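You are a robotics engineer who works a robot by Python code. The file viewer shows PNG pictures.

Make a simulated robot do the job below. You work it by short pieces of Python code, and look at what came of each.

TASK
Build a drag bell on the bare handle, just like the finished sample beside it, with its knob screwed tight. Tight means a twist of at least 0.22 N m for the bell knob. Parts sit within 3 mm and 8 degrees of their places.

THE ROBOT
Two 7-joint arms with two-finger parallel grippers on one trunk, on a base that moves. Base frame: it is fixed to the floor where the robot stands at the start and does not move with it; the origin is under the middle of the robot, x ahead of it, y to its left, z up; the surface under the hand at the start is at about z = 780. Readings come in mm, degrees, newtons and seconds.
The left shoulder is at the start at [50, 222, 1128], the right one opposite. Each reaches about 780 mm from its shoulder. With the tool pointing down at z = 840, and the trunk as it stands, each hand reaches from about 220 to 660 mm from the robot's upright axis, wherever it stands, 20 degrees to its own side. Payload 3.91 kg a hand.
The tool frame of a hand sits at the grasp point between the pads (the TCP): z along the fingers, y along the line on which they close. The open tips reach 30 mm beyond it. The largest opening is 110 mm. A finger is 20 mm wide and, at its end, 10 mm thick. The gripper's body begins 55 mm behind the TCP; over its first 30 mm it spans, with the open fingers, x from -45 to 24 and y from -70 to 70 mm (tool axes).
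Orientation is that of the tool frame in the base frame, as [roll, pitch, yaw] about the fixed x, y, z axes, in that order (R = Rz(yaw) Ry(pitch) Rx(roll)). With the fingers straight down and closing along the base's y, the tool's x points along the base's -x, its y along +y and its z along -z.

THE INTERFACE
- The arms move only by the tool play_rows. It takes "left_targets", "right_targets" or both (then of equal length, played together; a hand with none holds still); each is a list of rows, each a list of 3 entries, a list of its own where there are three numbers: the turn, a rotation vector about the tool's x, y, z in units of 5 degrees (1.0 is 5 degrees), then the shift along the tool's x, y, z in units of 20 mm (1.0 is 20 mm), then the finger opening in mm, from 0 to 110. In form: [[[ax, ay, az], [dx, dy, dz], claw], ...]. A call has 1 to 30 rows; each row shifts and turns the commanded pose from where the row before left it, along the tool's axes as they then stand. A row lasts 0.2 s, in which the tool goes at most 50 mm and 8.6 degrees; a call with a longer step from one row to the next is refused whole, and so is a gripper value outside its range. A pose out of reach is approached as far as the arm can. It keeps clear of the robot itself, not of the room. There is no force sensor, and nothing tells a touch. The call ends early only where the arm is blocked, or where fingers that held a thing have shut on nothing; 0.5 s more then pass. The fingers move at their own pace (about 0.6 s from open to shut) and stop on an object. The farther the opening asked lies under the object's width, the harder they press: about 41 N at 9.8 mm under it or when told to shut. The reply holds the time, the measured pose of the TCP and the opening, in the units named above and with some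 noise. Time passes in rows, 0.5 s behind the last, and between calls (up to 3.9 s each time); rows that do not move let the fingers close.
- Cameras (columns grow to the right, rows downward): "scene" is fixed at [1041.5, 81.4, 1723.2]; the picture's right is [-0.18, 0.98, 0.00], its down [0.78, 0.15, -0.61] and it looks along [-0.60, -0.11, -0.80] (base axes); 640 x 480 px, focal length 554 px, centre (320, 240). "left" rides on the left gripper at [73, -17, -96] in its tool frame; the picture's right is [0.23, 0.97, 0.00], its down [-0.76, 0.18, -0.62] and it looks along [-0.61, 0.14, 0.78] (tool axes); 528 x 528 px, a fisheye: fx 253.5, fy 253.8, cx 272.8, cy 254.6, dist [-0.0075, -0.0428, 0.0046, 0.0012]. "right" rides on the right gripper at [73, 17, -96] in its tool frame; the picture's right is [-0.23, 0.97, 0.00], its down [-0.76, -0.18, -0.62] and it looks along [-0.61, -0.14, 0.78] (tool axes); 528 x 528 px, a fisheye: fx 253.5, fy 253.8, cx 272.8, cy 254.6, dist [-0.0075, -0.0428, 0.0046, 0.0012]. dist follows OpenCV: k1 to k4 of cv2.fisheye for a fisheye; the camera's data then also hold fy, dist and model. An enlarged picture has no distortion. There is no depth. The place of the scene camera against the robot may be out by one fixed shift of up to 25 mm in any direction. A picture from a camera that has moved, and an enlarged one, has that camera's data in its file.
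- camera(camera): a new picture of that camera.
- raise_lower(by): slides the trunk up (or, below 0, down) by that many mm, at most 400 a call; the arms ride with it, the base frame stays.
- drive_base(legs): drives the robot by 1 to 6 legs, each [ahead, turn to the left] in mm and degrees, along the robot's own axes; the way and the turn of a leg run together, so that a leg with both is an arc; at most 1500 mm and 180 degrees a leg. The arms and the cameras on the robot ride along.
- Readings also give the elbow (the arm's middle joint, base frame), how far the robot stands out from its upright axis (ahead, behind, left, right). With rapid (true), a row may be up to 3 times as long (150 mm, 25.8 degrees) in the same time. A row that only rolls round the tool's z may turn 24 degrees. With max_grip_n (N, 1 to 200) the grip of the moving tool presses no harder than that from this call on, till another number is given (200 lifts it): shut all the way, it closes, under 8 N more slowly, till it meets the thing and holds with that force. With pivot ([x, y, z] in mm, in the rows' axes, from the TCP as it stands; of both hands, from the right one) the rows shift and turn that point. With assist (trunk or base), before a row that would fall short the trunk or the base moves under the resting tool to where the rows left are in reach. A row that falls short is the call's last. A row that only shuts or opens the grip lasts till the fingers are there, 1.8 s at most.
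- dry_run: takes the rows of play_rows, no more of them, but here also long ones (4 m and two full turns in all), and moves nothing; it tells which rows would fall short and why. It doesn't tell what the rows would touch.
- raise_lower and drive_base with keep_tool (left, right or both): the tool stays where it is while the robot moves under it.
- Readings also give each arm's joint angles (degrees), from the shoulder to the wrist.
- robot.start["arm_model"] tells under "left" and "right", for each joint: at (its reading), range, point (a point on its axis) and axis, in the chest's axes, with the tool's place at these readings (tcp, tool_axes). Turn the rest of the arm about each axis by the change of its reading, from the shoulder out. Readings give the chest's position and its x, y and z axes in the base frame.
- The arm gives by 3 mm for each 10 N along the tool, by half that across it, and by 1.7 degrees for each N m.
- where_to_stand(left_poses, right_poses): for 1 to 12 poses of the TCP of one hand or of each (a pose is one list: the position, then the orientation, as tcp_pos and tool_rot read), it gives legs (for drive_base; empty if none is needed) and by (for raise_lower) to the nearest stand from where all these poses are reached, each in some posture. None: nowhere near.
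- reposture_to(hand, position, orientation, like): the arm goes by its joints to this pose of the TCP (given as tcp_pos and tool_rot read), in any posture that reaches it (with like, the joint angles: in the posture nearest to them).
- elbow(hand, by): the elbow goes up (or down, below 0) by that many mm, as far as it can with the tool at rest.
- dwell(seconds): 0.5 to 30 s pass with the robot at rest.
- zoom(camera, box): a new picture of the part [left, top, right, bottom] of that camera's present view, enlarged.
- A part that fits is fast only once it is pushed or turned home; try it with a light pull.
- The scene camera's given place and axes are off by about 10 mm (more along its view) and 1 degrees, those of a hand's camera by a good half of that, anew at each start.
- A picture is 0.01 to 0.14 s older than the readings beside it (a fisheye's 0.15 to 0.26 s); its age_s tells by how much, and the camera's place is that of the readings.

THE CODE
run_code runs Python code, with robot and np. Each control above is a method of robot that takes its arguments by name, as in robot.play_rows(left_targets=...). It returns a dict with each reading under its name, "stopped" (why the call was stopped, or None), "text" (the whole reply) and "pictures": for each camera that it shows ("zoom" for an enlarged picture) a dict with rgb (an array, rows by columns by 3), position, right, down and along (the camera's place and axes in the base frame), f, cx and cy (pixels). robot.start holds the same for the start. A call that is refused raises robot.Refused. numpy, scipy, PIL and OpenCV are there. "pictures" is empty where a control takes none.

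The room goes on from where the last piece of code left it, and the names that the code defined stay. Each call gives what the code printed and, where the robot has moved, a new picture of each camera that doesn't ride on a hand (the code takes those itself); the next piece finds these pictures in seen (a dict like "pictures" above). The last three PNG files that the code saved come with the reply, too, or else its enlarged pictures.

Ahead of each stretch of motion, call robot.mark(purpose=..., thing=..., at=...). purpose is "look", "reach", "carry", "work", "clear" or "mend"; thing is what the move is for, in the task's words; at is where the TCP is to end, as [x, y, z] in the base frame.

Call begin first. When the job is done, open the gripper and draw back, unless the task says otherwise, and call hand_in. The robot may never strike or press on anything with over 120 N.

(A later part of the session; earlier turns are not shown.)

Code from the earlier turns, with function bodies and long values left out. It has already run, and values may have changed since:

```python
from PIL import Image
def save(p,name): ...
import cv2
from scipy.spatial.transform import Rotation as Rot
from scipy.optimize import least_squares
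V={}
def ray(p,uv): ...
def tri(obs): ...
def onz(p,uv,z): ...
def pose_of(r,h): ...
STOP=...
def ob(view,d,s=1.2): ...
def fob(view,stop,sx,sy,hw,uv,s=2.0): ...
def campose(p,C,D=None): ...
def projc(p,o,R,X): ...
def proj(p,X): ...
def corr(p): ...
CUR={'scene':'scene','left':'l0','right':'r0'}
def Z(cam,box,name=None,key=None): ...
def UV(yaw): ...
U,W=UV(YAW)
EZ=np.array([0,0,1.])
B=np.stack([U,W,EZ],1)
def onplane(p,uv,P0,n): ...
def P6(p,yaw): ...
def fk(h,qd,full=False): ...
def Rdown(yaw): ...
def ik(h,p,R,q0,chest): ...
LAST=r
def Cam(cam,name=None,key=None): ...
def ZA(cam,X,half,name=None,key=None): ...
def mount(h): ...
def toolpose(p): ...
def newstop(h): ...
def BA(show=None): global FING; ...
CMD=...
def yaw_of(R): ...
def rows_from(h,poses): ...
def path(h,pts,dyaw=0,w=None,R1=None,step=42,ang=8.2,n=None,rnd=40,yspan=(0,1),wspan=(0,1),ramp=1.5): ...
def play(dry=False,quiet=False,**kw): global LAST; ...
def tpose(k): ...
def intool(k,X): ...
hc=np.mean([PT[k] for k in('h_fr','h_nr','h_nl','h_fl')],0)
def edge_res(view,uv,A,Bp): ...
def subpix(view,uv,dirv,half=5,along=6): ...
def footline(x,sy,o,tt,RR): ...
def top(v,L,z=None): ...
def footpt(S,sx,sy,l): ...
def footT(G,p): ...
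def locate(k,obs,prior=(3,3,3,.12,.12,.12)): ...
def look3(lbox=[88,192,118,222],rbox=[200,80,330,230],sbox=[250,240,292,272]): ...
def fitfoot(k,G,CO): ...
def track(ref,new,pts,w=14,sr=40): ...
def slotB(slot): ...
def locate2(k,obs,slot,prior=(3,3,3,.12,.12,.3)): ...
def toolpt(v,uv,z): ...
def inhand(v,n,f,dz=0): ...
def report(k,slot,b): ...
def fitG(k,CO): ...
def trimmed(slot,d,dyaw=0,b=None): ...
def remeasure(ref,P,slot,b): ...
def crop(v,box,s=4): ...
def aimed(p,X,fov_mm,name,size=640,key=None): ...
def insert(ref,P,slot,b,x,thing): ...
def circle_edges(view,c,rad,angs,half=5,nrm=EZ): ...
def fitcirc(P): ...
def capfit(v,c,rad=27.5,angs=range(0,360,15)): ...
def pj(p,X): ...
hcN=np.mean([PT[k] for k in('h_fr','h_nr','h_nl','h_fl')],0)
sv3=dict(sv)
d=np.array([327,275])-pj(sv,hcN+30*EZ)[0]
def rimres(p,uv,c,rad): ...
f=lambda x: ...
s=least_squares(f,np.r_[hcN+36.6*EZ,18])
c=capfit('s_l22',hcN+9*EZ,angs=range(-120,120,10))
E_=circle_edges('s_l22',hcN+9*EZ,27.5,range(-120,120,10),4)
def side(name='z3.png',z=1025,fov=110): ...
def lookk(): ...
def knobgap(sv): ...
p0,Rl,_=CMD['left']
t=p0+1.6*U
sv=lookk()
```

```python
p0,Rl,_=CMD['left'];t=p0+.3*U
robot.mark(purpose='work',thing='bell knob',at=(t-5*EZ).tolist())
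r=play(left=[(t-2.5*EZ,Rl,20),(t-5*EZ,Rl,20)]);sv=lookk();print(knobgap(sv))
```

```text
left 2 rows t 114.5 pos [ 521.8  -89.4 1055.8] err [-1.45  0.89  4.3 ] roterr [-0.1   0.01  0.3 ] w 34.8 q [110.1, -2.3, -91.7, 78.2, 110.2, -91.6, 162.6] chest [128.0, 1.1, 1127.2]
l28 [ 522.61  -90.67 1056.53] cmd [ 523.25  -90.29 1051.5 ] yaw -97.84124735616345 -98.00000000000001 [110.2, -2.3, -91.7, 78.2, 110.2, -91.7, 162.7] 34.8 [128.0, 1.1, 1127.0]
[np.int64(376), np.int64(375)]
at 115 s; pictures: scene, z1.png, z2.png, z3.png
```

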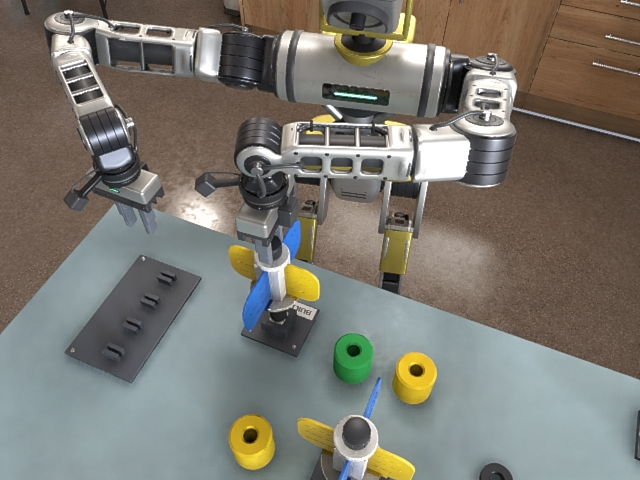

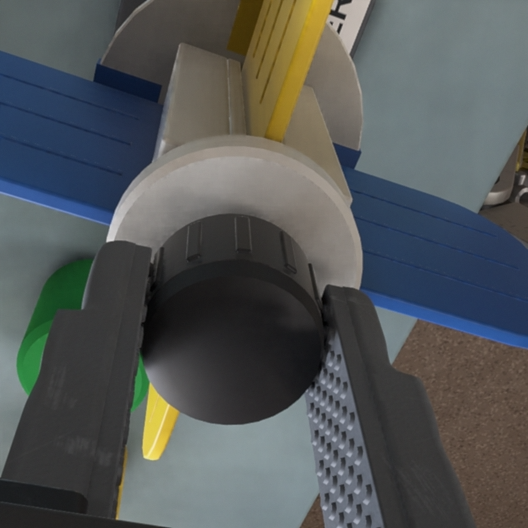

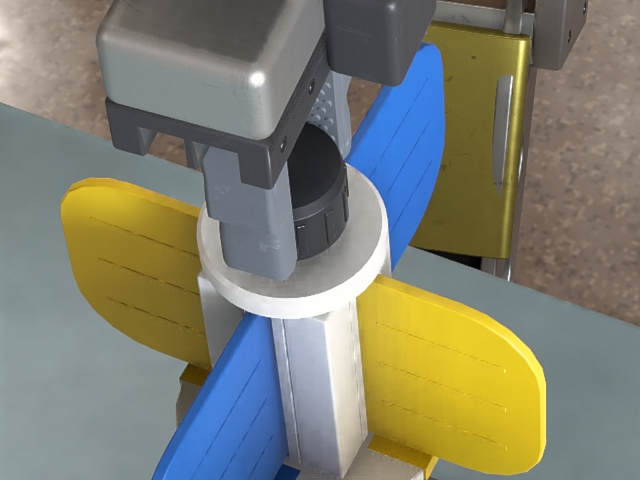

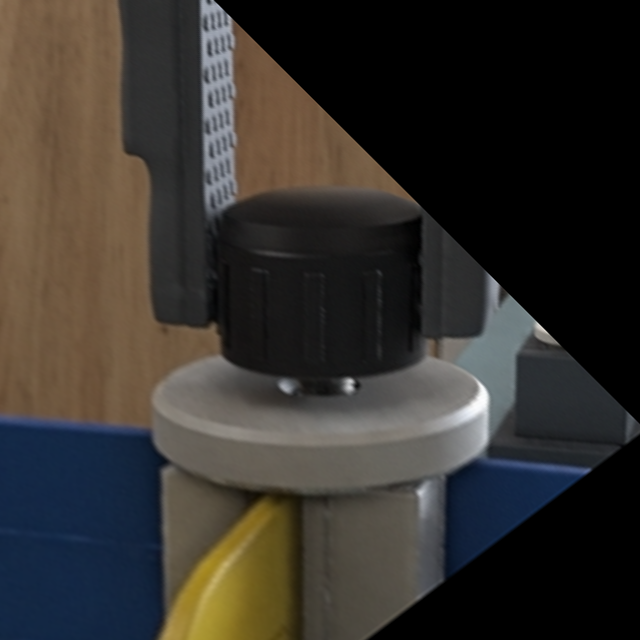

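```python
def roll(deg,step=22,w=None):
    p,R,w0=CMD['left'];w=w0 if w is None else w;n=int(np.ceil(abs(deg)/step))
    return [(p,R@Rot.from_euler('z',deg*(i+1)/n,degrees=True).as_matrix(),w) for i in range(n)]
robot.mark(purpose='work',thing='bell knob',at=CMD['left'][0].tolist())
r=play(left=roll(160,20));sv=lookk();print(knobgap(sv))
```

```text
left 8 rows t 117.2 pos [ 522.1  -90.2 1054.7] err [-1.15  0.09  3.2 ] roterr [-0. -0.  0.] w 34.8 q [102.3, -2.8, -82.0, 78.1, 100.7, -99.6, 4.6] chest [128.4, 1.7, 1127.0]
l29 [ 521.33  -90.64 1055.46] cmd [ 523.25  -90.29 1051.5 ] yaw 101.9724048821703 102.0 [102.3, -2.8, -82.0, 78.1, 100.8, -99.5, 4.6] 34.8 [128.4, 1.6, 1126.9]
[np.int64(378), np.int64(378)]
at 118 s; pictures: scene, z1.png, z2.png, z3.png
```

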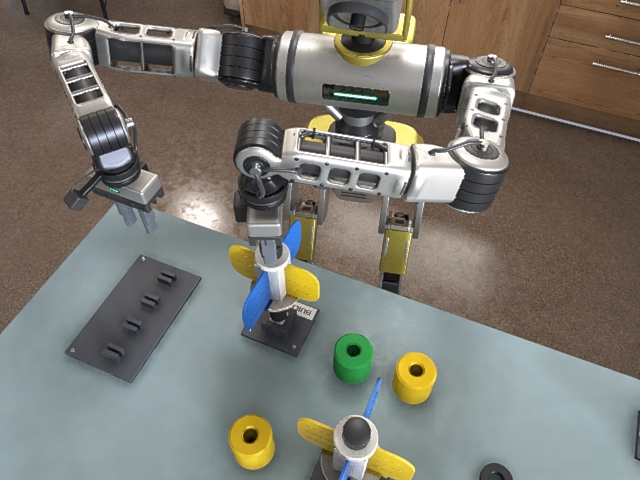

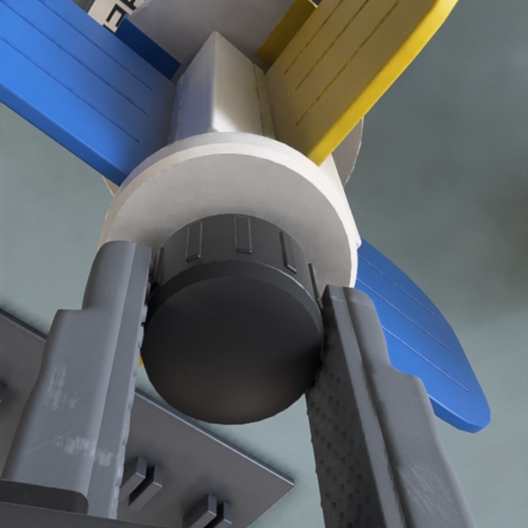

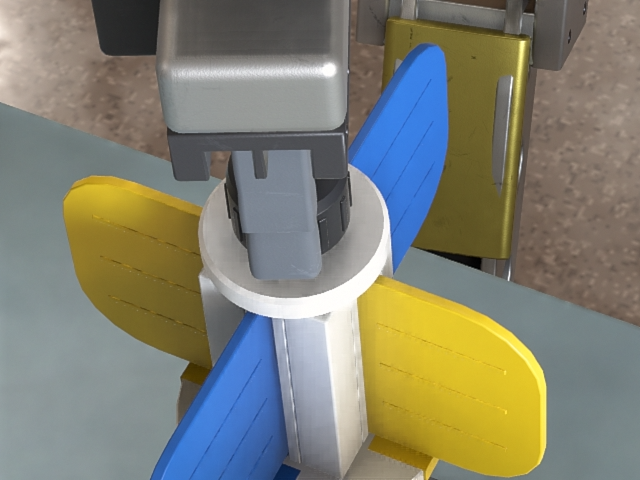

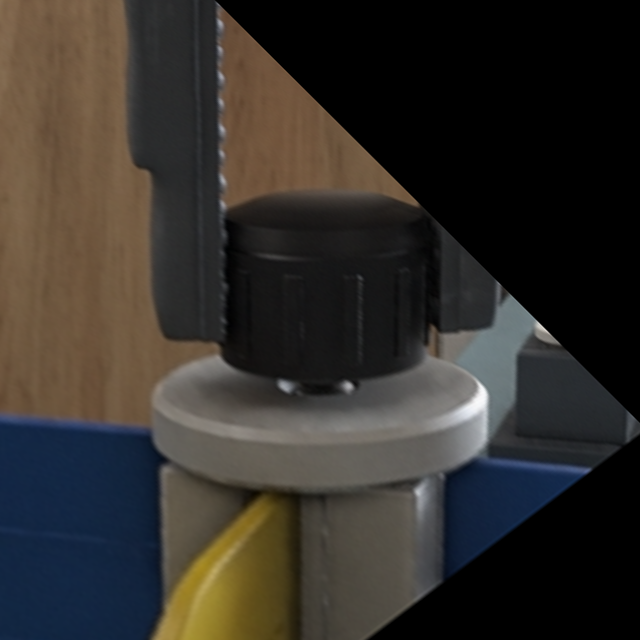

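```python
def knobtop(sv):
    g=sv['rgb'].astype(float);c=(g[150:260,305:335,0]-g[150:260,305:335,2]).mean(1);th=(c[:15].mean()+c[-15:].mean())/2;i=np.argmax(c<th);return round(150+i-1+(c[i-1]-th)/(c[i-1]-c[i]),1)
print(knobtop(sv))
robot.mark(purpose='work',thing='bell knob',at=CMD['left'][0].tolist())
r=play(left=roll(168,21));sv=lookk();print(knobgap(sv),knobtop(sv))
```

```text
191.1
left 8 rows t 119.7 pos [ 523.1  -89.6 1053.5] err [-0.15  0.69  2.  ] roterr [ 0.  -0.  -0.1] w 34.8 q [98.8, -3.2, -78.2, 78.5, 96.5, -102.7, -162.9] chest [128.3, 0.3, 1128.0]
l30 [ 521.75  -89.33 1054.67] cmd [ 523.25  -90.29 1051.5 ] yaw -66.21015069696081 -66.00000000000001 [98.8, -3.2, -78.2, 78.5, 96.5, -102.7, -163.0] 34.8 [128.3, 0.2, 1128.0]
[np.int64(382), np.int64(382)] 194.5
at 120 s; pictures: scene, z1.png, z2.png, z3.png
```

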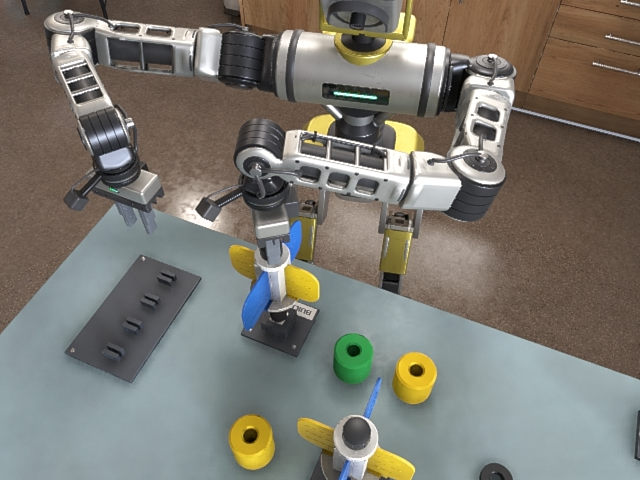

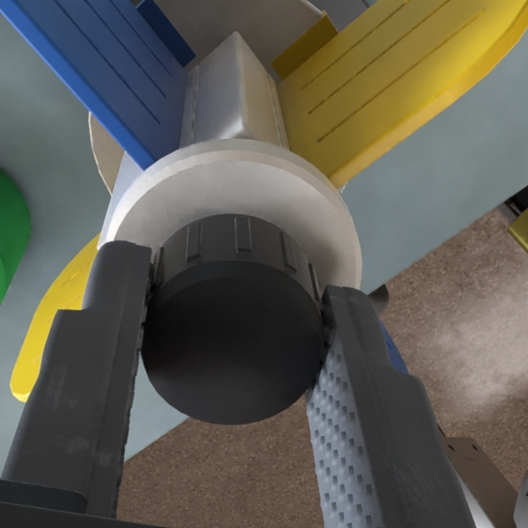

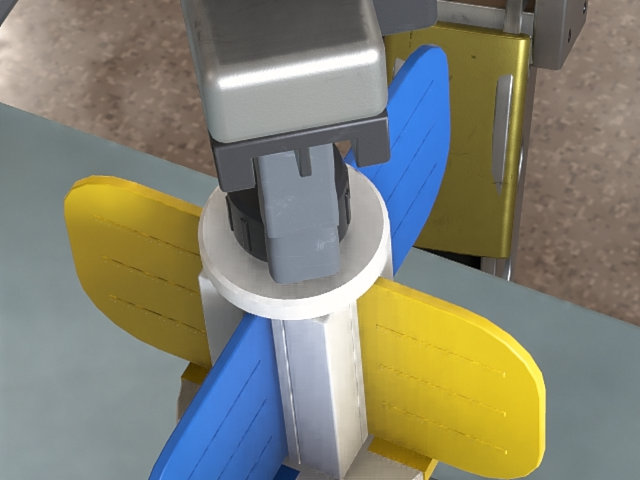

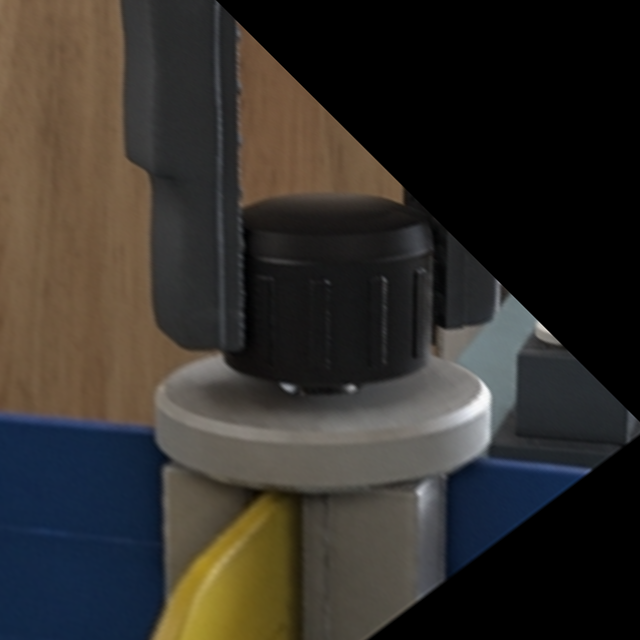

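```python
def stroke(deg=328,back=328,up=0,down=1.4,step=22,force=25):
    p,R,_=CMD['left'];p=p+up*EZ
    robot.mark(purpose='work',thing='bell knob',at=(p-down*EZ).tolist())
    seq=([(p,R,20)] if up else [])+[(p,R,50)]
    def rl(p,R,deg,step,w):
        n=int(np.ceil(abs(deg)/step));return [(p,R@Rot.from_euler('z',deg*(i+1)/n,degrees=True).as_matrix(),w) for i in range(n)]
    seq+=rl(p,R,-back,23.5,50);R=seq[-1][1]
    seq+=[(p,R,50),(p,R,20),(p-down*EZ,R,20)]
    r=play(left=seq,max_grip_n=force)
    assert not r['stopped'] and 32<r['left_width']<38
    if deg:play(left=rl(p-down*EZ,R,deg,step,20))
stroke(up=1.7);sv=lookk();print(knobgap(sv),knobtop(sv))
```

```text
left 19 rows t 125.1 pos [ 523.6  -90.  1053.4] err [0.35 0.29 1.6 ] roterr [ 0.03  0.2  -0.1 ] w 34.7 q [117.9, -3.3, -101.6, 78.1, 120.3, -84.2, 158.8] chest [128.5, 0.2, 1127.9]
left 15 rows t 128.6 pos [ 523.   -90.4 1053.9] err [-0.25 -0.11  2.1 ] roterr [0.05 0.13 0.1 ] w 34.7 q [99.8, -3.1, -79.3, 78.2, 97.8, -101.9, -162.9] chest [129.0, 0.7, 1127.6]
l31 [ 522.55  -89.2  1052.01] cmd [ 523.25  -90.29 1051.8 ] yaw -65.91859501077215 -66.00000000000001 [99.8, -3.1, -79.3, 78.2, 97.8, -101.9, -162.9] 34.7 [129.0, 0.7, 1127.6]
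[np.int64(267), np.int64(391)] 202.4
at 129 s; pictures: scene, z1.png, z2.png, z3.png
```

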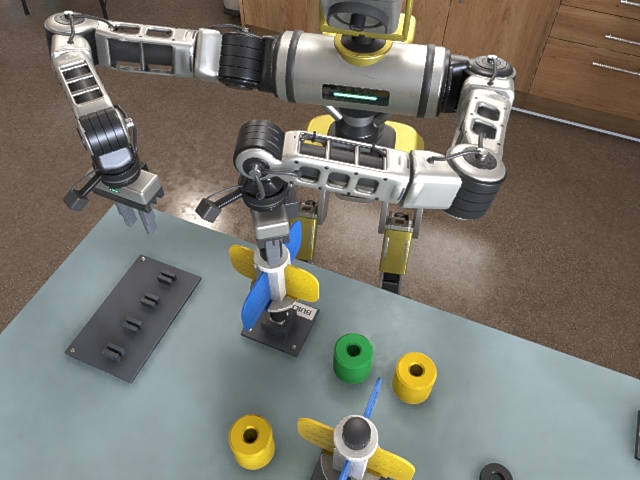

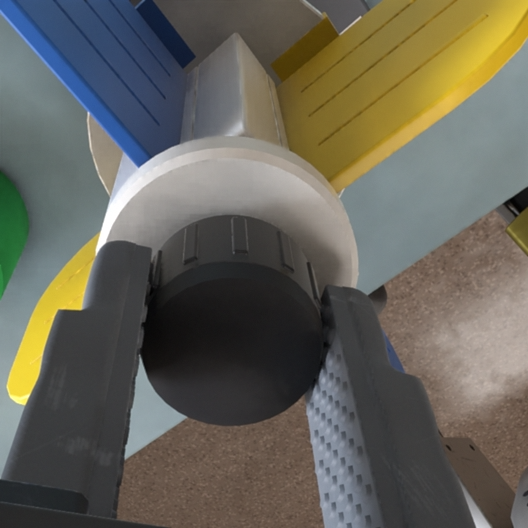

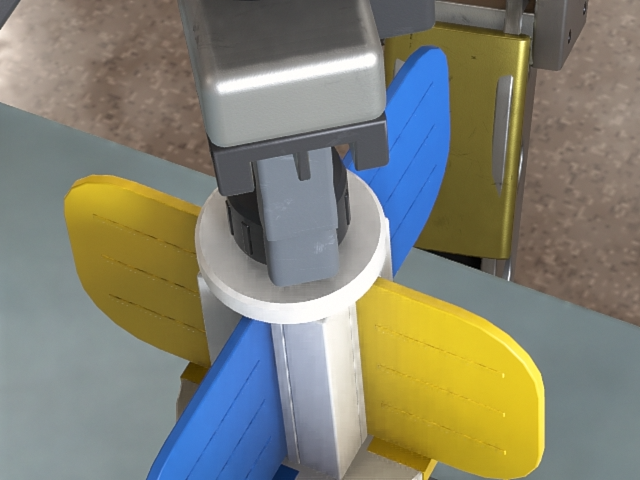

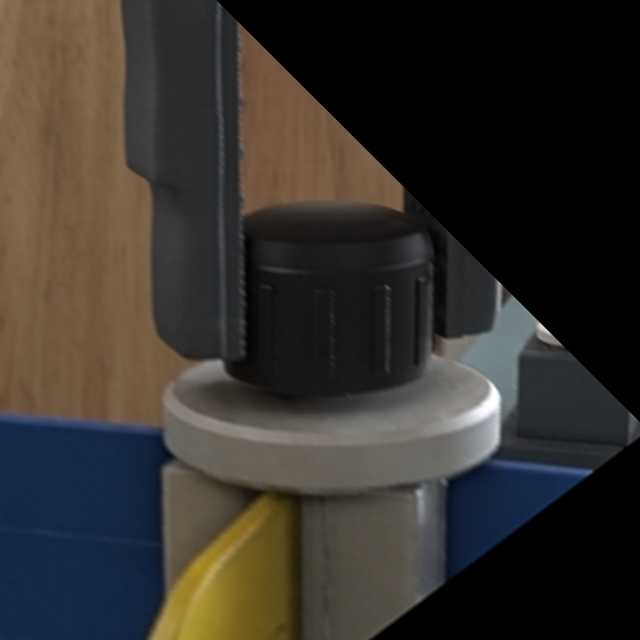

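```python
stroke();sv=lookk();print(knobgap(sv),knobtop(sv))
```

```text
left 18 rows t 134.0 pos [ 522.8  -90.7 1053.4] err [-0.45 -0.41  3.  ] roterr [0.11 0.09 0.2 ] w 34.6 q [117.3, -3.3, -101.2, 78.3, 119.6, -84.3, 159.3] chest [128.4, 0.2, 1128.6]
left 15 rows t 137.4 pos [ 523.1  -88.5 1050.7] err [-0.15  1.79  0.3 ] roterr [0.01 0.22 0.1 ] w 34.6 q [98.9, -3.2, -78.8, 78.3, 97.0, -102.2, -162.8] chest [128.6, 0.6, 1127.8]
l32 [ 521.96  -89.36 1050.55] cmd [ 523.25  -90.29 1050.4 ] yaw -65.78815492526353 -66.0 [98.9, -3.2, -78.8, 78.3, 97.0, -102.2, -162.7] 34.6 [128.6, 0.6, 1127.8]
[np.int64(275), np.int64(399)] 210.2
at 138 s; pictures: scene, z1.png, z2.png, z3.png
```

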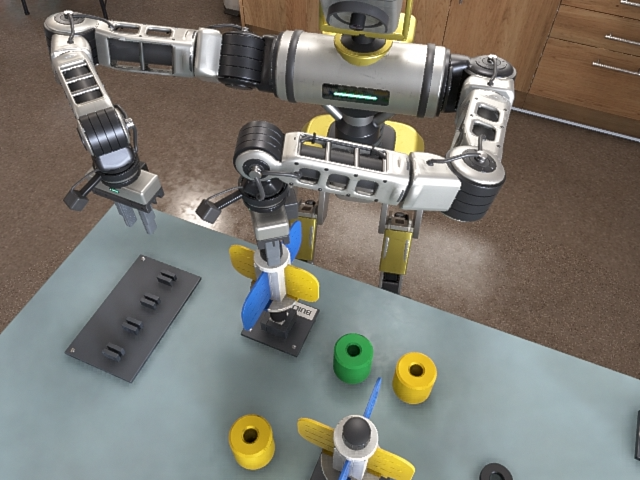

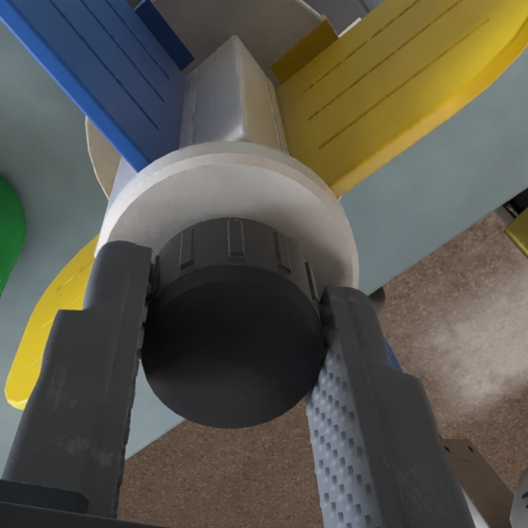

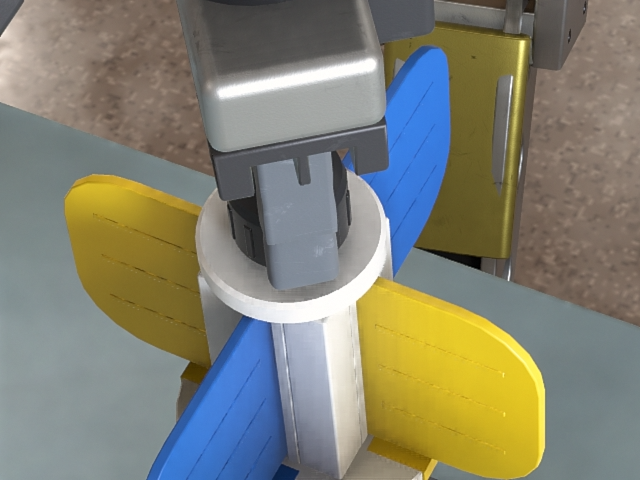

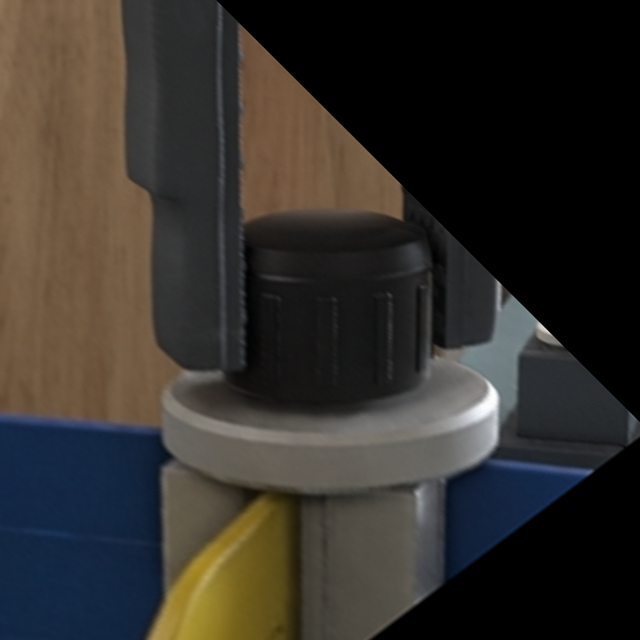

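```python
stroke(deg=240);sv=lookk();print(knobgap(sv),knobtop(sv))
def yawerr():
    return [round((yaw_of(R)-yaw_of(CMD['left'][1])+180)%360-180,2) for R in(STOP[CUR['left']][1],pose_of(LAST,'left')[1])]
print(yawerr())
if abs(np.mean(yawerr()))<.3 and knobtop(sv)>215:
    play(left=roll(88,22));sv=lookk();print(knobgap(sv),knobtop(sv),yawerr())
```

```text
left 18 rows t 142.9 pos [ 523.2  -89.1 1050.2] err [-0.05  1.19  1.2 ] roterr [-0.03 -0.2   0.1 ] w 34.7 q [117.0, -2.9, -100.8, 78.9, 118.8, -84.2, 159.7] chest [128.5, 0.6, 1127.9]
left 11 rows t 145.5 pos [ 522.2  -89.9 1049.8] err [-1.05  0.39  0.8 ] roterr [ 0.06  0.13 -0.  ] w 34.7 q [100.9, -2.8, -81.4, 78.4, 99.3, -100.1, -75.2] chest [128.5, 0.6, 1128.3]
l33 [ 522.5   -89.41 1049.04] cmd [ 523.25  -90.29 1049.  ] yaw 21.979981164360424 22.000000000000014 [100.9, -2.8, -81.5, 78.5, 99.4, -100.0, -75.1] 34.7 [128.5, 0.6, 1128.3]
[np.int64(279), np.int64(404)] 149.5
[np.float64(-0.02), np.float64(0.0)]
at 146 s; pictures: scene, z1.png, z2.png, z3.png
```

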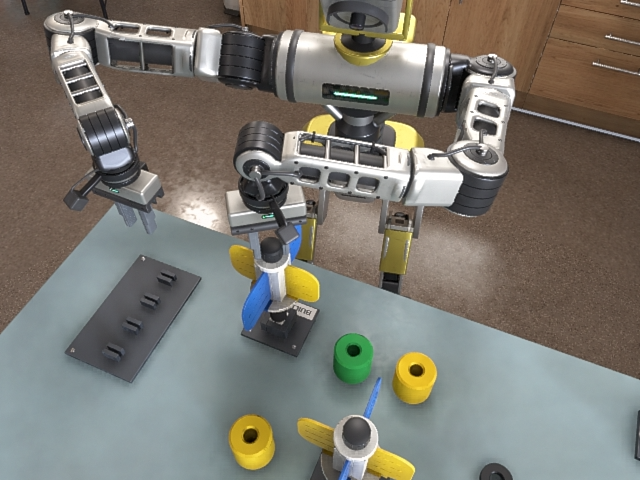

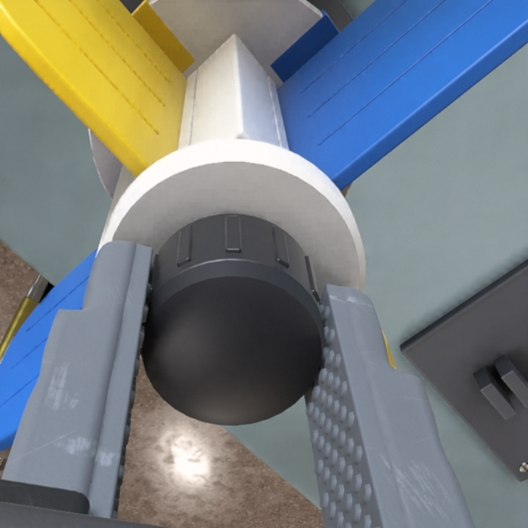

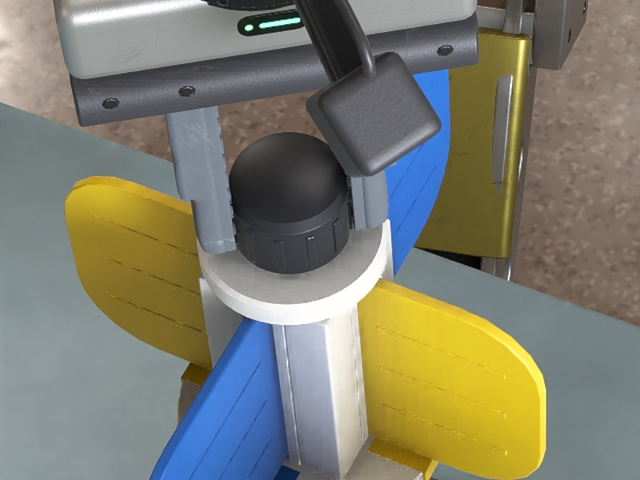

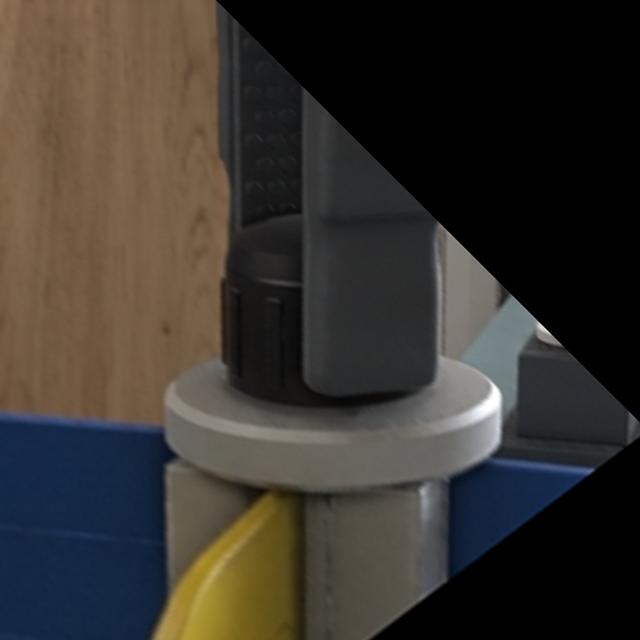

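```python
def ribs(v):
    # unwrap the knob's side and give rib phase in the tool frame
    t,R=tpose(V[v]['stop']);a=np.radians(np.arange(-70,50,.25));g=V[v]['rgb'].astype(np.float32).mean(2);pr=[]
    for z in np.arange(19,30,1.):
        uv=proj(v,t+np.c_[.7+18.4*np.cos(a),18.4*np.sin(a),0*a+z]@R.T).astype(np.float32);pr.append(cv2.remap(g,uv[None,:,0],uv[None,:,1],cv2.INTER_LINEAR)[0])
    e=np.abs(np.gradient(np.mean(pr,0)));return round(float(np.degrees(np.angle((e*np.exp(12j*a)).sum()))/12),1)
print([ribs(f'l{i}_a') for i in range(28,34)])
robot.mark(purpose='work',thing='bell knob',at=CMD['left'][0].tolist())
play(left=roll(88,18));sv=lookk();print(knobgap(sv),knobtop(sv),yawerr(),ribs(CUR['left']+'_a'))
```

```text
[-8.7, -8.8, -8.4, -10.6, -13.5, -13.1]
left 5 rows t 147.4 pos [ 521.9  -89.7 1049.4] err [-1.35  0.59  0.4 ] roterr [ 0.08 -0.18 -0.1 ] w 34.7 q [98.9, -3.0, -78.9, 79.0, 96.6, -102.1, -162.7] chest [128.6, 0.6, 1127.4]
l34 [ 521.17  -90.02 1050.86] cmd [ 523.25  -90.29 1049.  ] yaw -65.99573408770598 -65.99999999999997 [98.8, -3.0, -78.8, 79.0, 96.6, -102.1, -162.6] 34.7 [128.6, 0.6, 1127.4]
[np.int64(284), np.int64(407)] 217.8 [np.float64(0.0), np.float64(-0.1)] -14.1
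at 148 s; pictures: scene, z1.png, z2.png, z3.png
```

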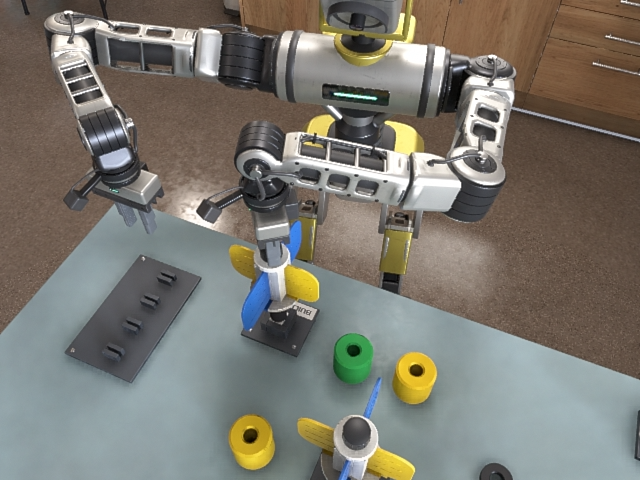

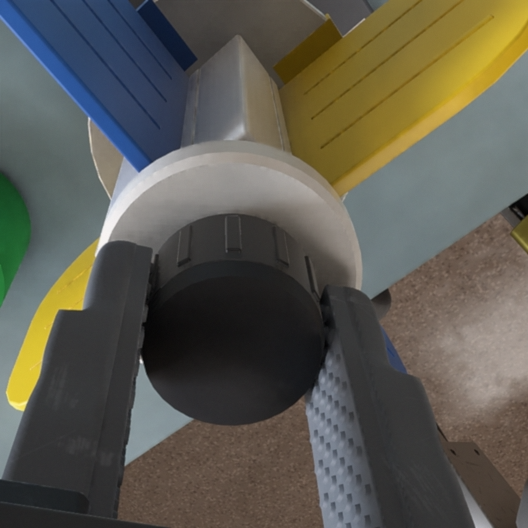

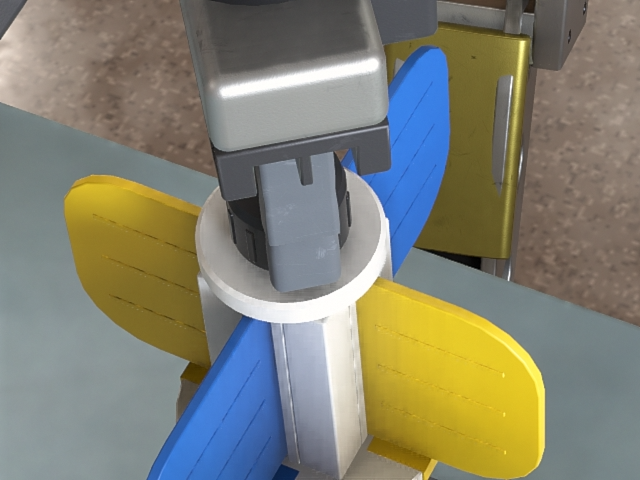

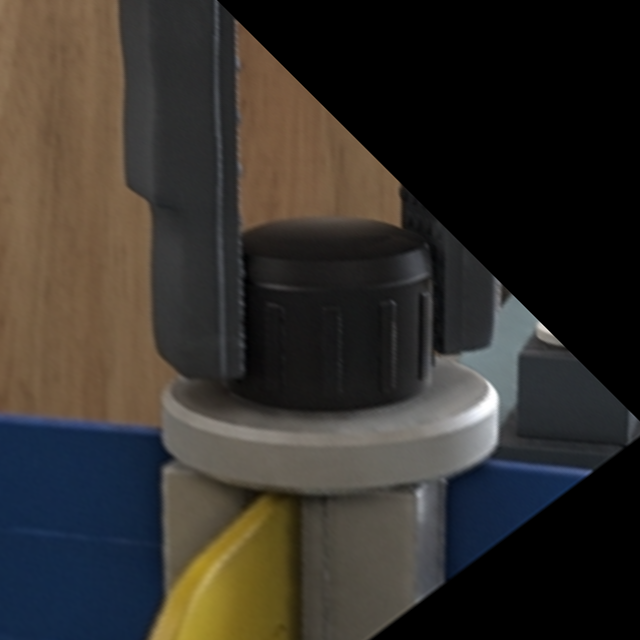

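```python
def hubyaw():
    p=Z('scene',[222,212,332,335]);q=corr(p);im=p['rgb'].astype(int);m=(im[...,0]-im[...,2]>70)&(im[...,1]-im[...,2]>50)
    out=[]
    for s in(-1,1):
        pts=[]
        for r_ in np.arange(40,62,2.):
            X=hcN+s*r_*W-2*U-1*EZ;u0,u1=proj(p,np.array([X,X+W]));uv,g=subpix_im(p,u0,u1-u0,12);pts.append((onz(q,uv,hcN[2]-1)-hcN)@U)
        out.append(np.median(pts))
    return round(float(np.degrees((out[0]-out[1])/100)),2)
def subpix_im(p,uv,d,half):
    V['_t']=p;return subpix('_t',uv,d,half,2)
TURN=0;LOG=[]
def status():
    r=robot.dwell(seconds=.5);kl=newstop('left');Z('left',[205,130,365,290],None,kl+'_a')
    e=yawerr();row=(TURN,round(float(np.mean(e)),2),[float(x) for x in e],hubyaw(),ribs(kl+'_a'),r['left_width'],r['left_joint angles'][6],round(float(STOP[kl][0][2]),1));LOG.append(row);print(row);return row
stroke(deg=0,down=.8);s0=status()
for d in [50,25,20,20,20,20,20,20,20,20]:
    play(left=roll(d,13));TURN+=d;s_=status()
    if s_[1]>.25 or abs((s_[4]-s0[4]+15)%30-15)>2.5 or abs(s_[3]-s0[3])>.8:break
sv=lookk()
```

```text
left 18 rows t 152.7 pos [ 523.8  -89.9 1051.4] err [0.55 0.39 3.2 ] roterr [0.21 0.07 0.2 ] w 34.5 q [116.0, -2.9, -99.8, 78.5, 117.7, -85.4, 160.2] chest [128.2, 0.7, 1129.5]
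(0, 0.21, [0.22, 0.2], -1.7, 14.7, 34.5, 160.2, 1052.0)
left 4 rows t 154.4 pos [ 524.1  -90.  1051.2] err [0.85 0.29 3.  ] roterr [ 0.05 -0.08  0.1 ] w 34.5 q [111.3, -2.3, -94.0, 78.7, 111.7, -89.6, 112.2] chest [128.2, 0.7, 1129.5]
(50, 0.08, [0.05, 0.1], -1.85, 14.5, 34.5, 112.1, 1050.9)
left 2 rows t 155.7 pos [ 523.6  -90.2 1051.2] err [0.35 0.09 3.  ] roterr [-0.16 -0.32  0.1 ] w 34.5 q [110.1, -2.2, -92.3, 78.8, 110.0, -90.9, 87.8] chest [128.6, -0.0, 1128.1]
(75, 0.09, [0.07, 0.1], -1.78, 14.0, 34.5, 87.8, 1049.7)
left 2 rows t 157.0 pos [ 523.6  -90.4 1051.1] err [ 0.35 -0.11  2.9 ] roterr [-0.14 -0.17  0.1 ] w 34.5 q [108.2, -2.1, -90.1, 78.9, 107.8, -92.7, 68.4] chest [128.6, -0.0, 1128.1]
(95, 0.09, [0.07, 0.1], -1.78, 14.2, 34.5, 68.4, 1049.9)
left 2 rows t 158.2 pos [ 524.   -90.4 1051. ] err [ 0.75 -0.11  2.8 ] roterr [-0.11 -0.17 -0.1 ] w 34.5 q [107.3, -2.1, -89.1, 78.7, 106.9, -93.4, 48.3] chest [128.5, -0.0, 1128.0]
(115, -0.17, [-0.24, -0.1], -1.85, 14.3, 34.5, 48.3, 1049.8)
left 2 rows t 159.4 pos [ 523.8  -90.2 1050.9] err [0.55 0.09 2.7 ] roterr [-0.44 -0.08  0.6 ] w 34.5 q [105.7, -2.0, -87.1, 79.0, 104.9, -94.9, 29.6] chest [128.6, -0.2, 1128.0]
(135, 0.55, [0.5, 0.6], -1.92, 14.3, 34.5, 29.6, 1050.0)
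l41 [ 522.26  -91.23 1049.98] cmd [ 523.25  -90.29 1048.2 ] yaw 127.46309709972364 127.00000000000004 [105.7, -2.0, -87.1, 79.0, 104.9, -94.9, 29.6] 34.5 [128.5, -0.1, 1127.9]
at 160 s; pictures: scene, z1.png, z2.png, z3.png
```

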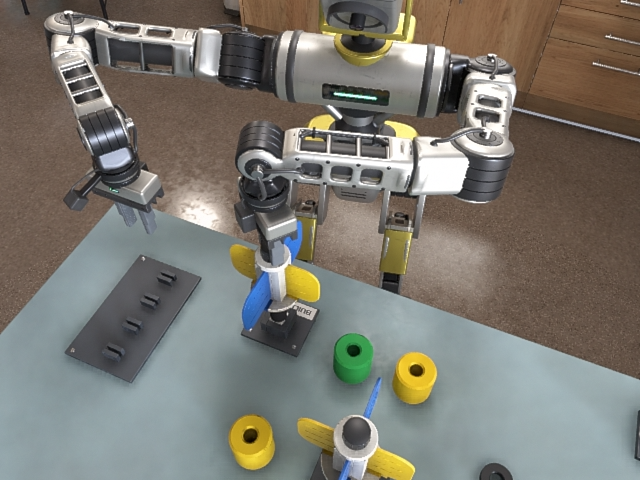

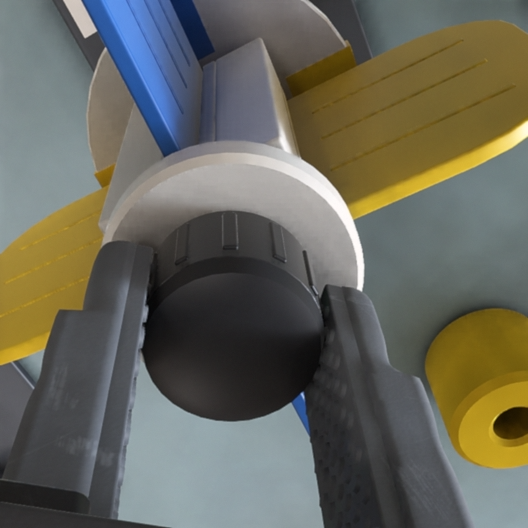

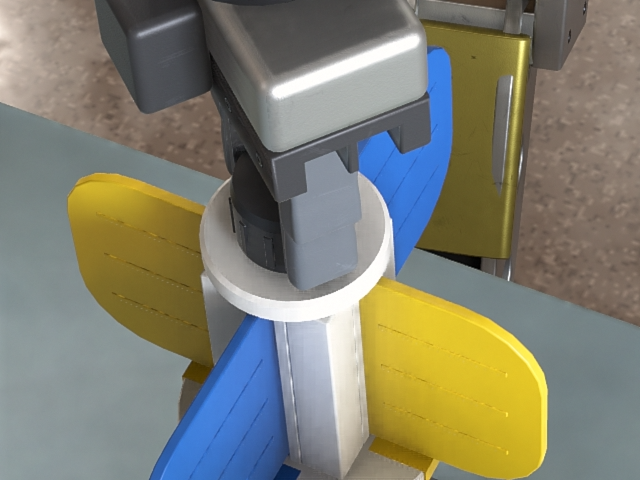

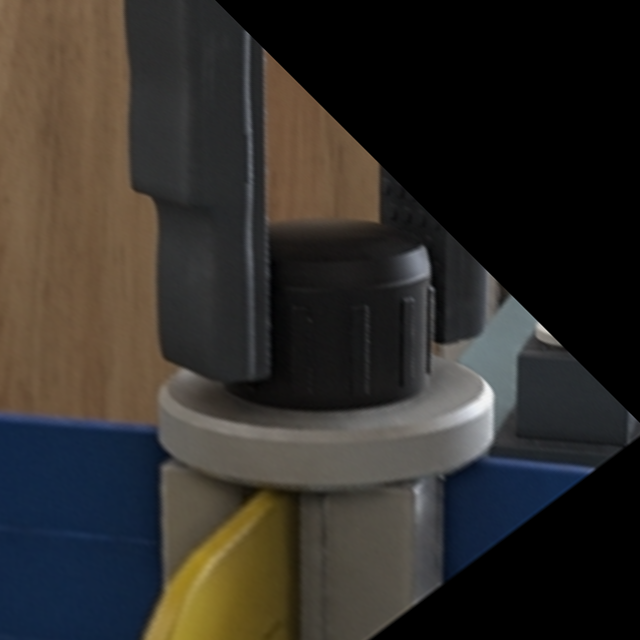

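```python
robot.mark(purpose='work',thing='bell knob',at=CMD['left'][0].tolist())
for d in [2.5,2.5,3,4]:
    play(left=roll(d,13));TURN+=d;s_=status()
    if s_[1]>.8:break
sv=lookk()
```

```text
left 1 rows t 160.8 pos [ 522.7  -90.6 1049.8] err [-0.55 -0.31  1.6 ] roterr [-0.08 -0.06  0.6 ] w 34.5 q [105.5, -2.3, -86.9, 78.6, 104.7, -95.3, 27.0] chest [128.5, -0.1, 1127.9]
(137.5, 0.47, [0.35, 0.6], -2.05, 14.1, 34.5, 26.7, 1048.1)
left 1 rows t 161.8 pos [ 523.   -90.8 1049.8] err [-0.25 -0.51  1.6 ] roterr [ 0.  -0.   0.5] w 34.5 q [105.3, -2.4, -86.6, 78.4, 104.5, -95.6, 24.3] chest [128.5, -0.1, 1127.9]
(140.0, 0.42, [0.35, 0.5], -2.05, 13.9, 34.5, 24.3, 1050.3)
left 1 rows t 162.7 pos [ 522.7  -90.7 1049.8] err [-0.55 -0.41  1.6 ] roterr [-0.12 -0.19  1.  ] w 34.5 q [105.7, -2.2, -87.2, 78.7, 105.0, -95.0, 21.8] chest [128.7, -1.4, 1129.7]
(143.0, 0.81, [0.63, 1.0], -2.06, 13.4, 34.5, 21.7, 1048.6)
l45 [ 522.48  -90.34 1048.6 ] cmd [ 523.25  -90.29 1048.2 ] yaw 119.56228773419603 119.00000000000003 [105.6, -2.2, -87.2, 78.7, 104.9, -95.0, 21.6] 34.5 [128.7, -1.3, 1129.6]
at 164 s; pictures: scene, z1.png, z2.png, z3.png
```

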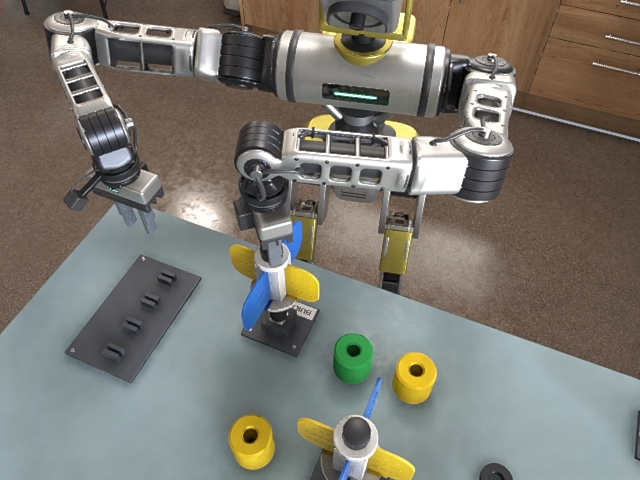

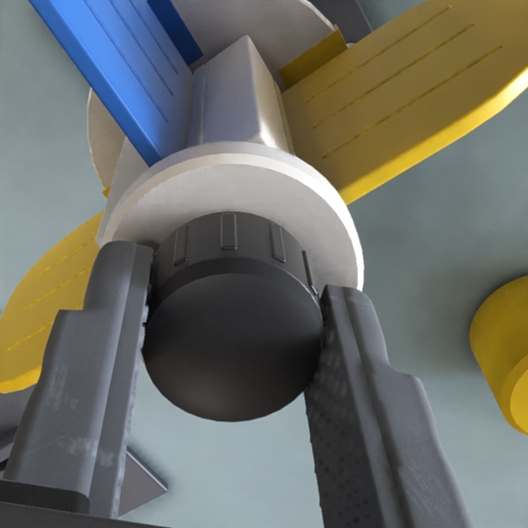

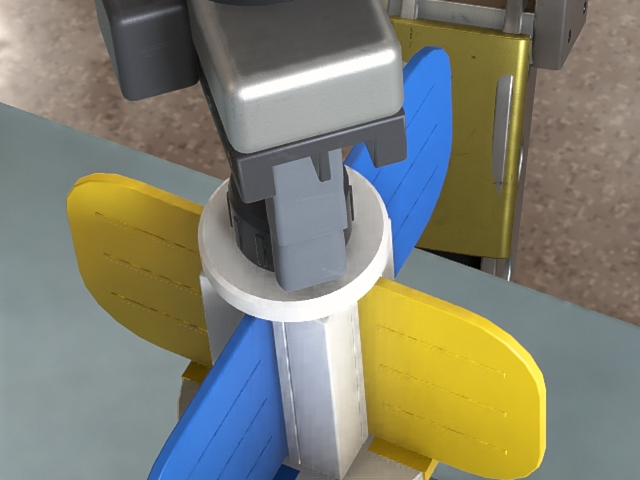

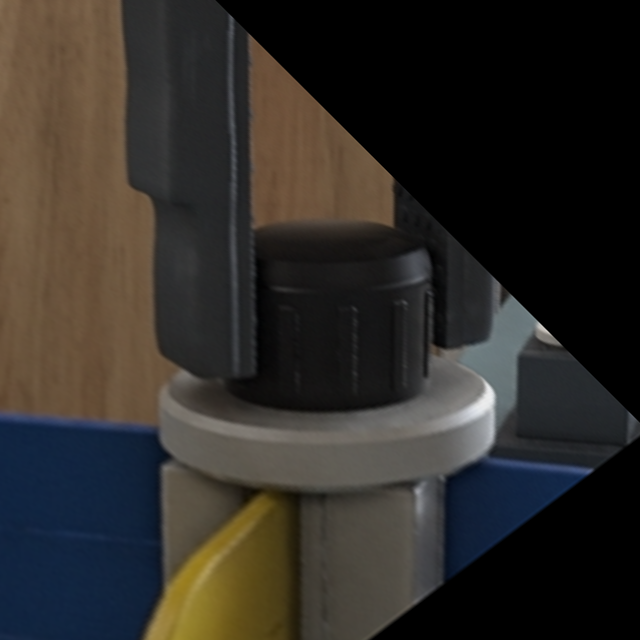

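```python
for d in [4,4]:
    play(left=roll(d,13));TURN+=d;s_=status()
    if min(s_[2])>.8:break
sv=lookk();kl_loaded=CUR['left']
```

```text
left 1 rows t 164.3 pos [ 522.6  -90.5 1049.7] err [-0.65 -0.21  1.5 ] roterr [-0.22  0.    1.  ] w 34.8 q [105.3, -2.2, -86.8, 78.8, 104.5, -95.2, 18.0] chest [128.5, -1.2, 1129.7]
(147.0, 0.85, [0.71, 1.0], -2.05, 11.2, 34.6, 17.8, 1050.1)
left 1 rows t 165.2 pos [ 522.5  -90.6 1049.6] err [-0.75 -0.31  1.4 ] roterr [-0.09 -0.04  1.1 ] w 34.5 q [105.0, -2.2, -86.5, 78.8, 104.2, -95.5, 14.2] chest [128.7, -1.2, 1129.6]
(151.0, 0.88, [0.66, 1.1], -2.05, 8.6, 34.4, 13.9, 1049.5)
l48 [ 524.13  -90.27 1049.46] cmd [ 523.25  -90.29 1048.2 ] yaw 111.59186415267327 111.00000000000003 [105.0, -2.2, -86.4, 78.9, 104.1, -95.5, 13.8] 34.4 [128.7, -1.2, 1129.6]
at 166 s; pictures: scene, z1.png, z2.png, z3.png
```

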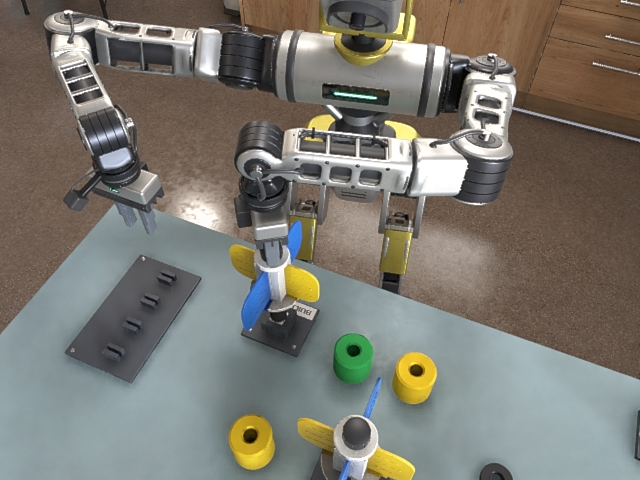

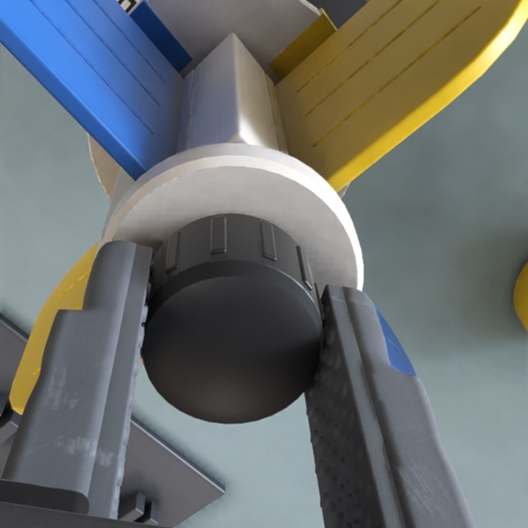

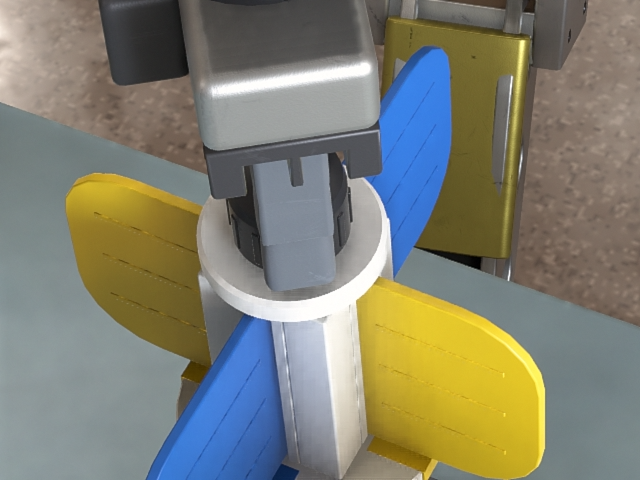

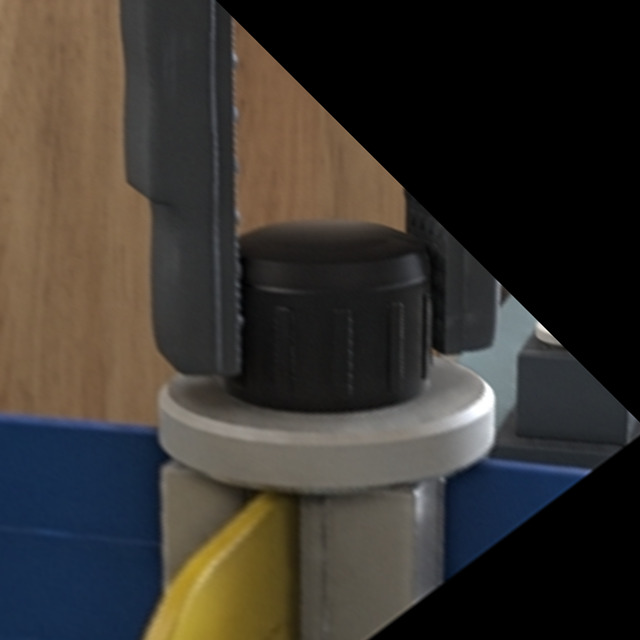

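```python
p,R,_=CMD['left']
robot.mark(purpose='clear',thing='bell knob',at=[500,60,1150])
play(left=[(p+1.0*EZ,R,60)]);s_=status();print(LAST['left_joint angles'],LAST['left_tool_rot'])
sv=side()
Z('scene',[232,212,322,302],'z2.png');
```

```text
left 1 rows t 167.0 pos [ 523.1  -89.  1049. ] err [-0.15  1.29 -0.2 ] roterr [-0.19 -0.07  0.3 ] w 59.9 q [104.9, -2.2, -86.4, 78.7, 104.0, -95.6, 13.2] chest [128.9, -1.2, 1129.6]
(151.0, 0.16, [0.03, 0.3], -1.84, 4.4, 59.9, 13.2, 1048.6)
[104.9, -2.2, -86.4, 78.7, 104.0, -95.6, 13.2] [-180.0, 0.2, 111.3]
at 168 s; pictures: scene, z3.png, z2.png
```

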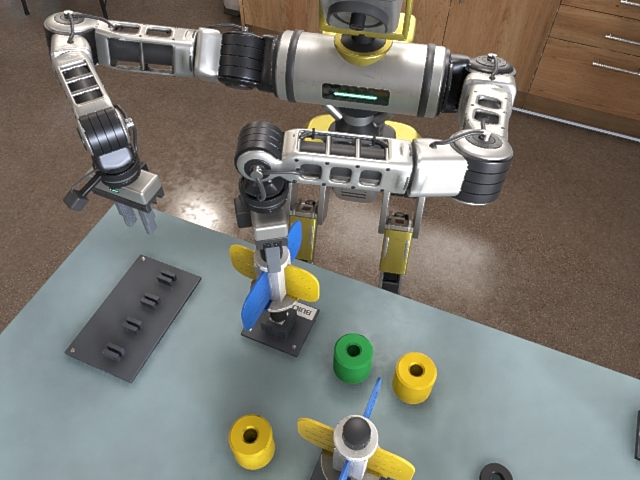

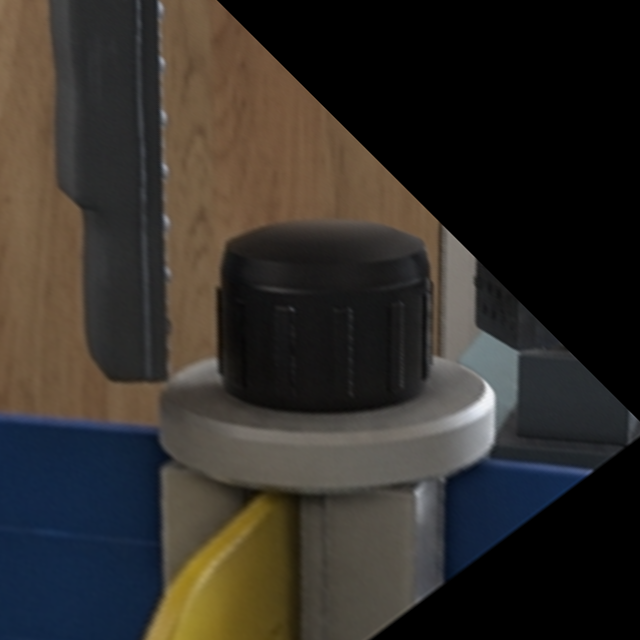

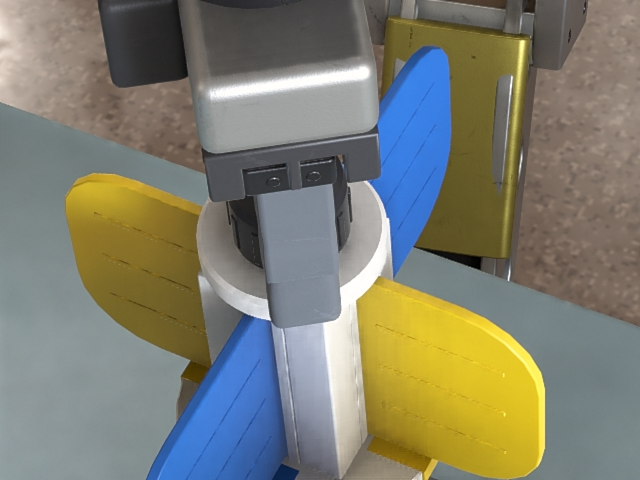

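```python
p,R,_=CMD['left'];t=np.array([470,110,1135.])
robot.mark(purpose='clear',thing='drag bell',at=t.tolist())
play(left=path('left',[p+85*EZ,t],rnd=40,step=32,ramp=3));robot.dwell(seconds=.8)
k=newstop('right');zz=Z('right',[2,170,130,375],None,k+'_s');sv=side('z1.png')
Z('scene',[205,205,365,365],'z2.png')
s1=Cam('scene',None,'s_full2')
Image.fromarray(np.vstack([cv2.resize(V[v]['rgb'][320:480,200:640],None,fx=2,fy=2) for v in('s_full0','s_full2')])).save('z3.png')
```

```text
left 12 rows t 170.3 pos [ 468.8  110.2 1135.3] err [-1.2  0.2  0.3] roterr [-0.19 -0.07  0.2 ] w 59.9 q [118.5, 36.0, -83.4, 110.1, 120.3, -102.6, 10.1] chest [128.9, -1.2, 1130.1]
at 171 s; pictures: scene, z1.png, z2.png, z3.png
```

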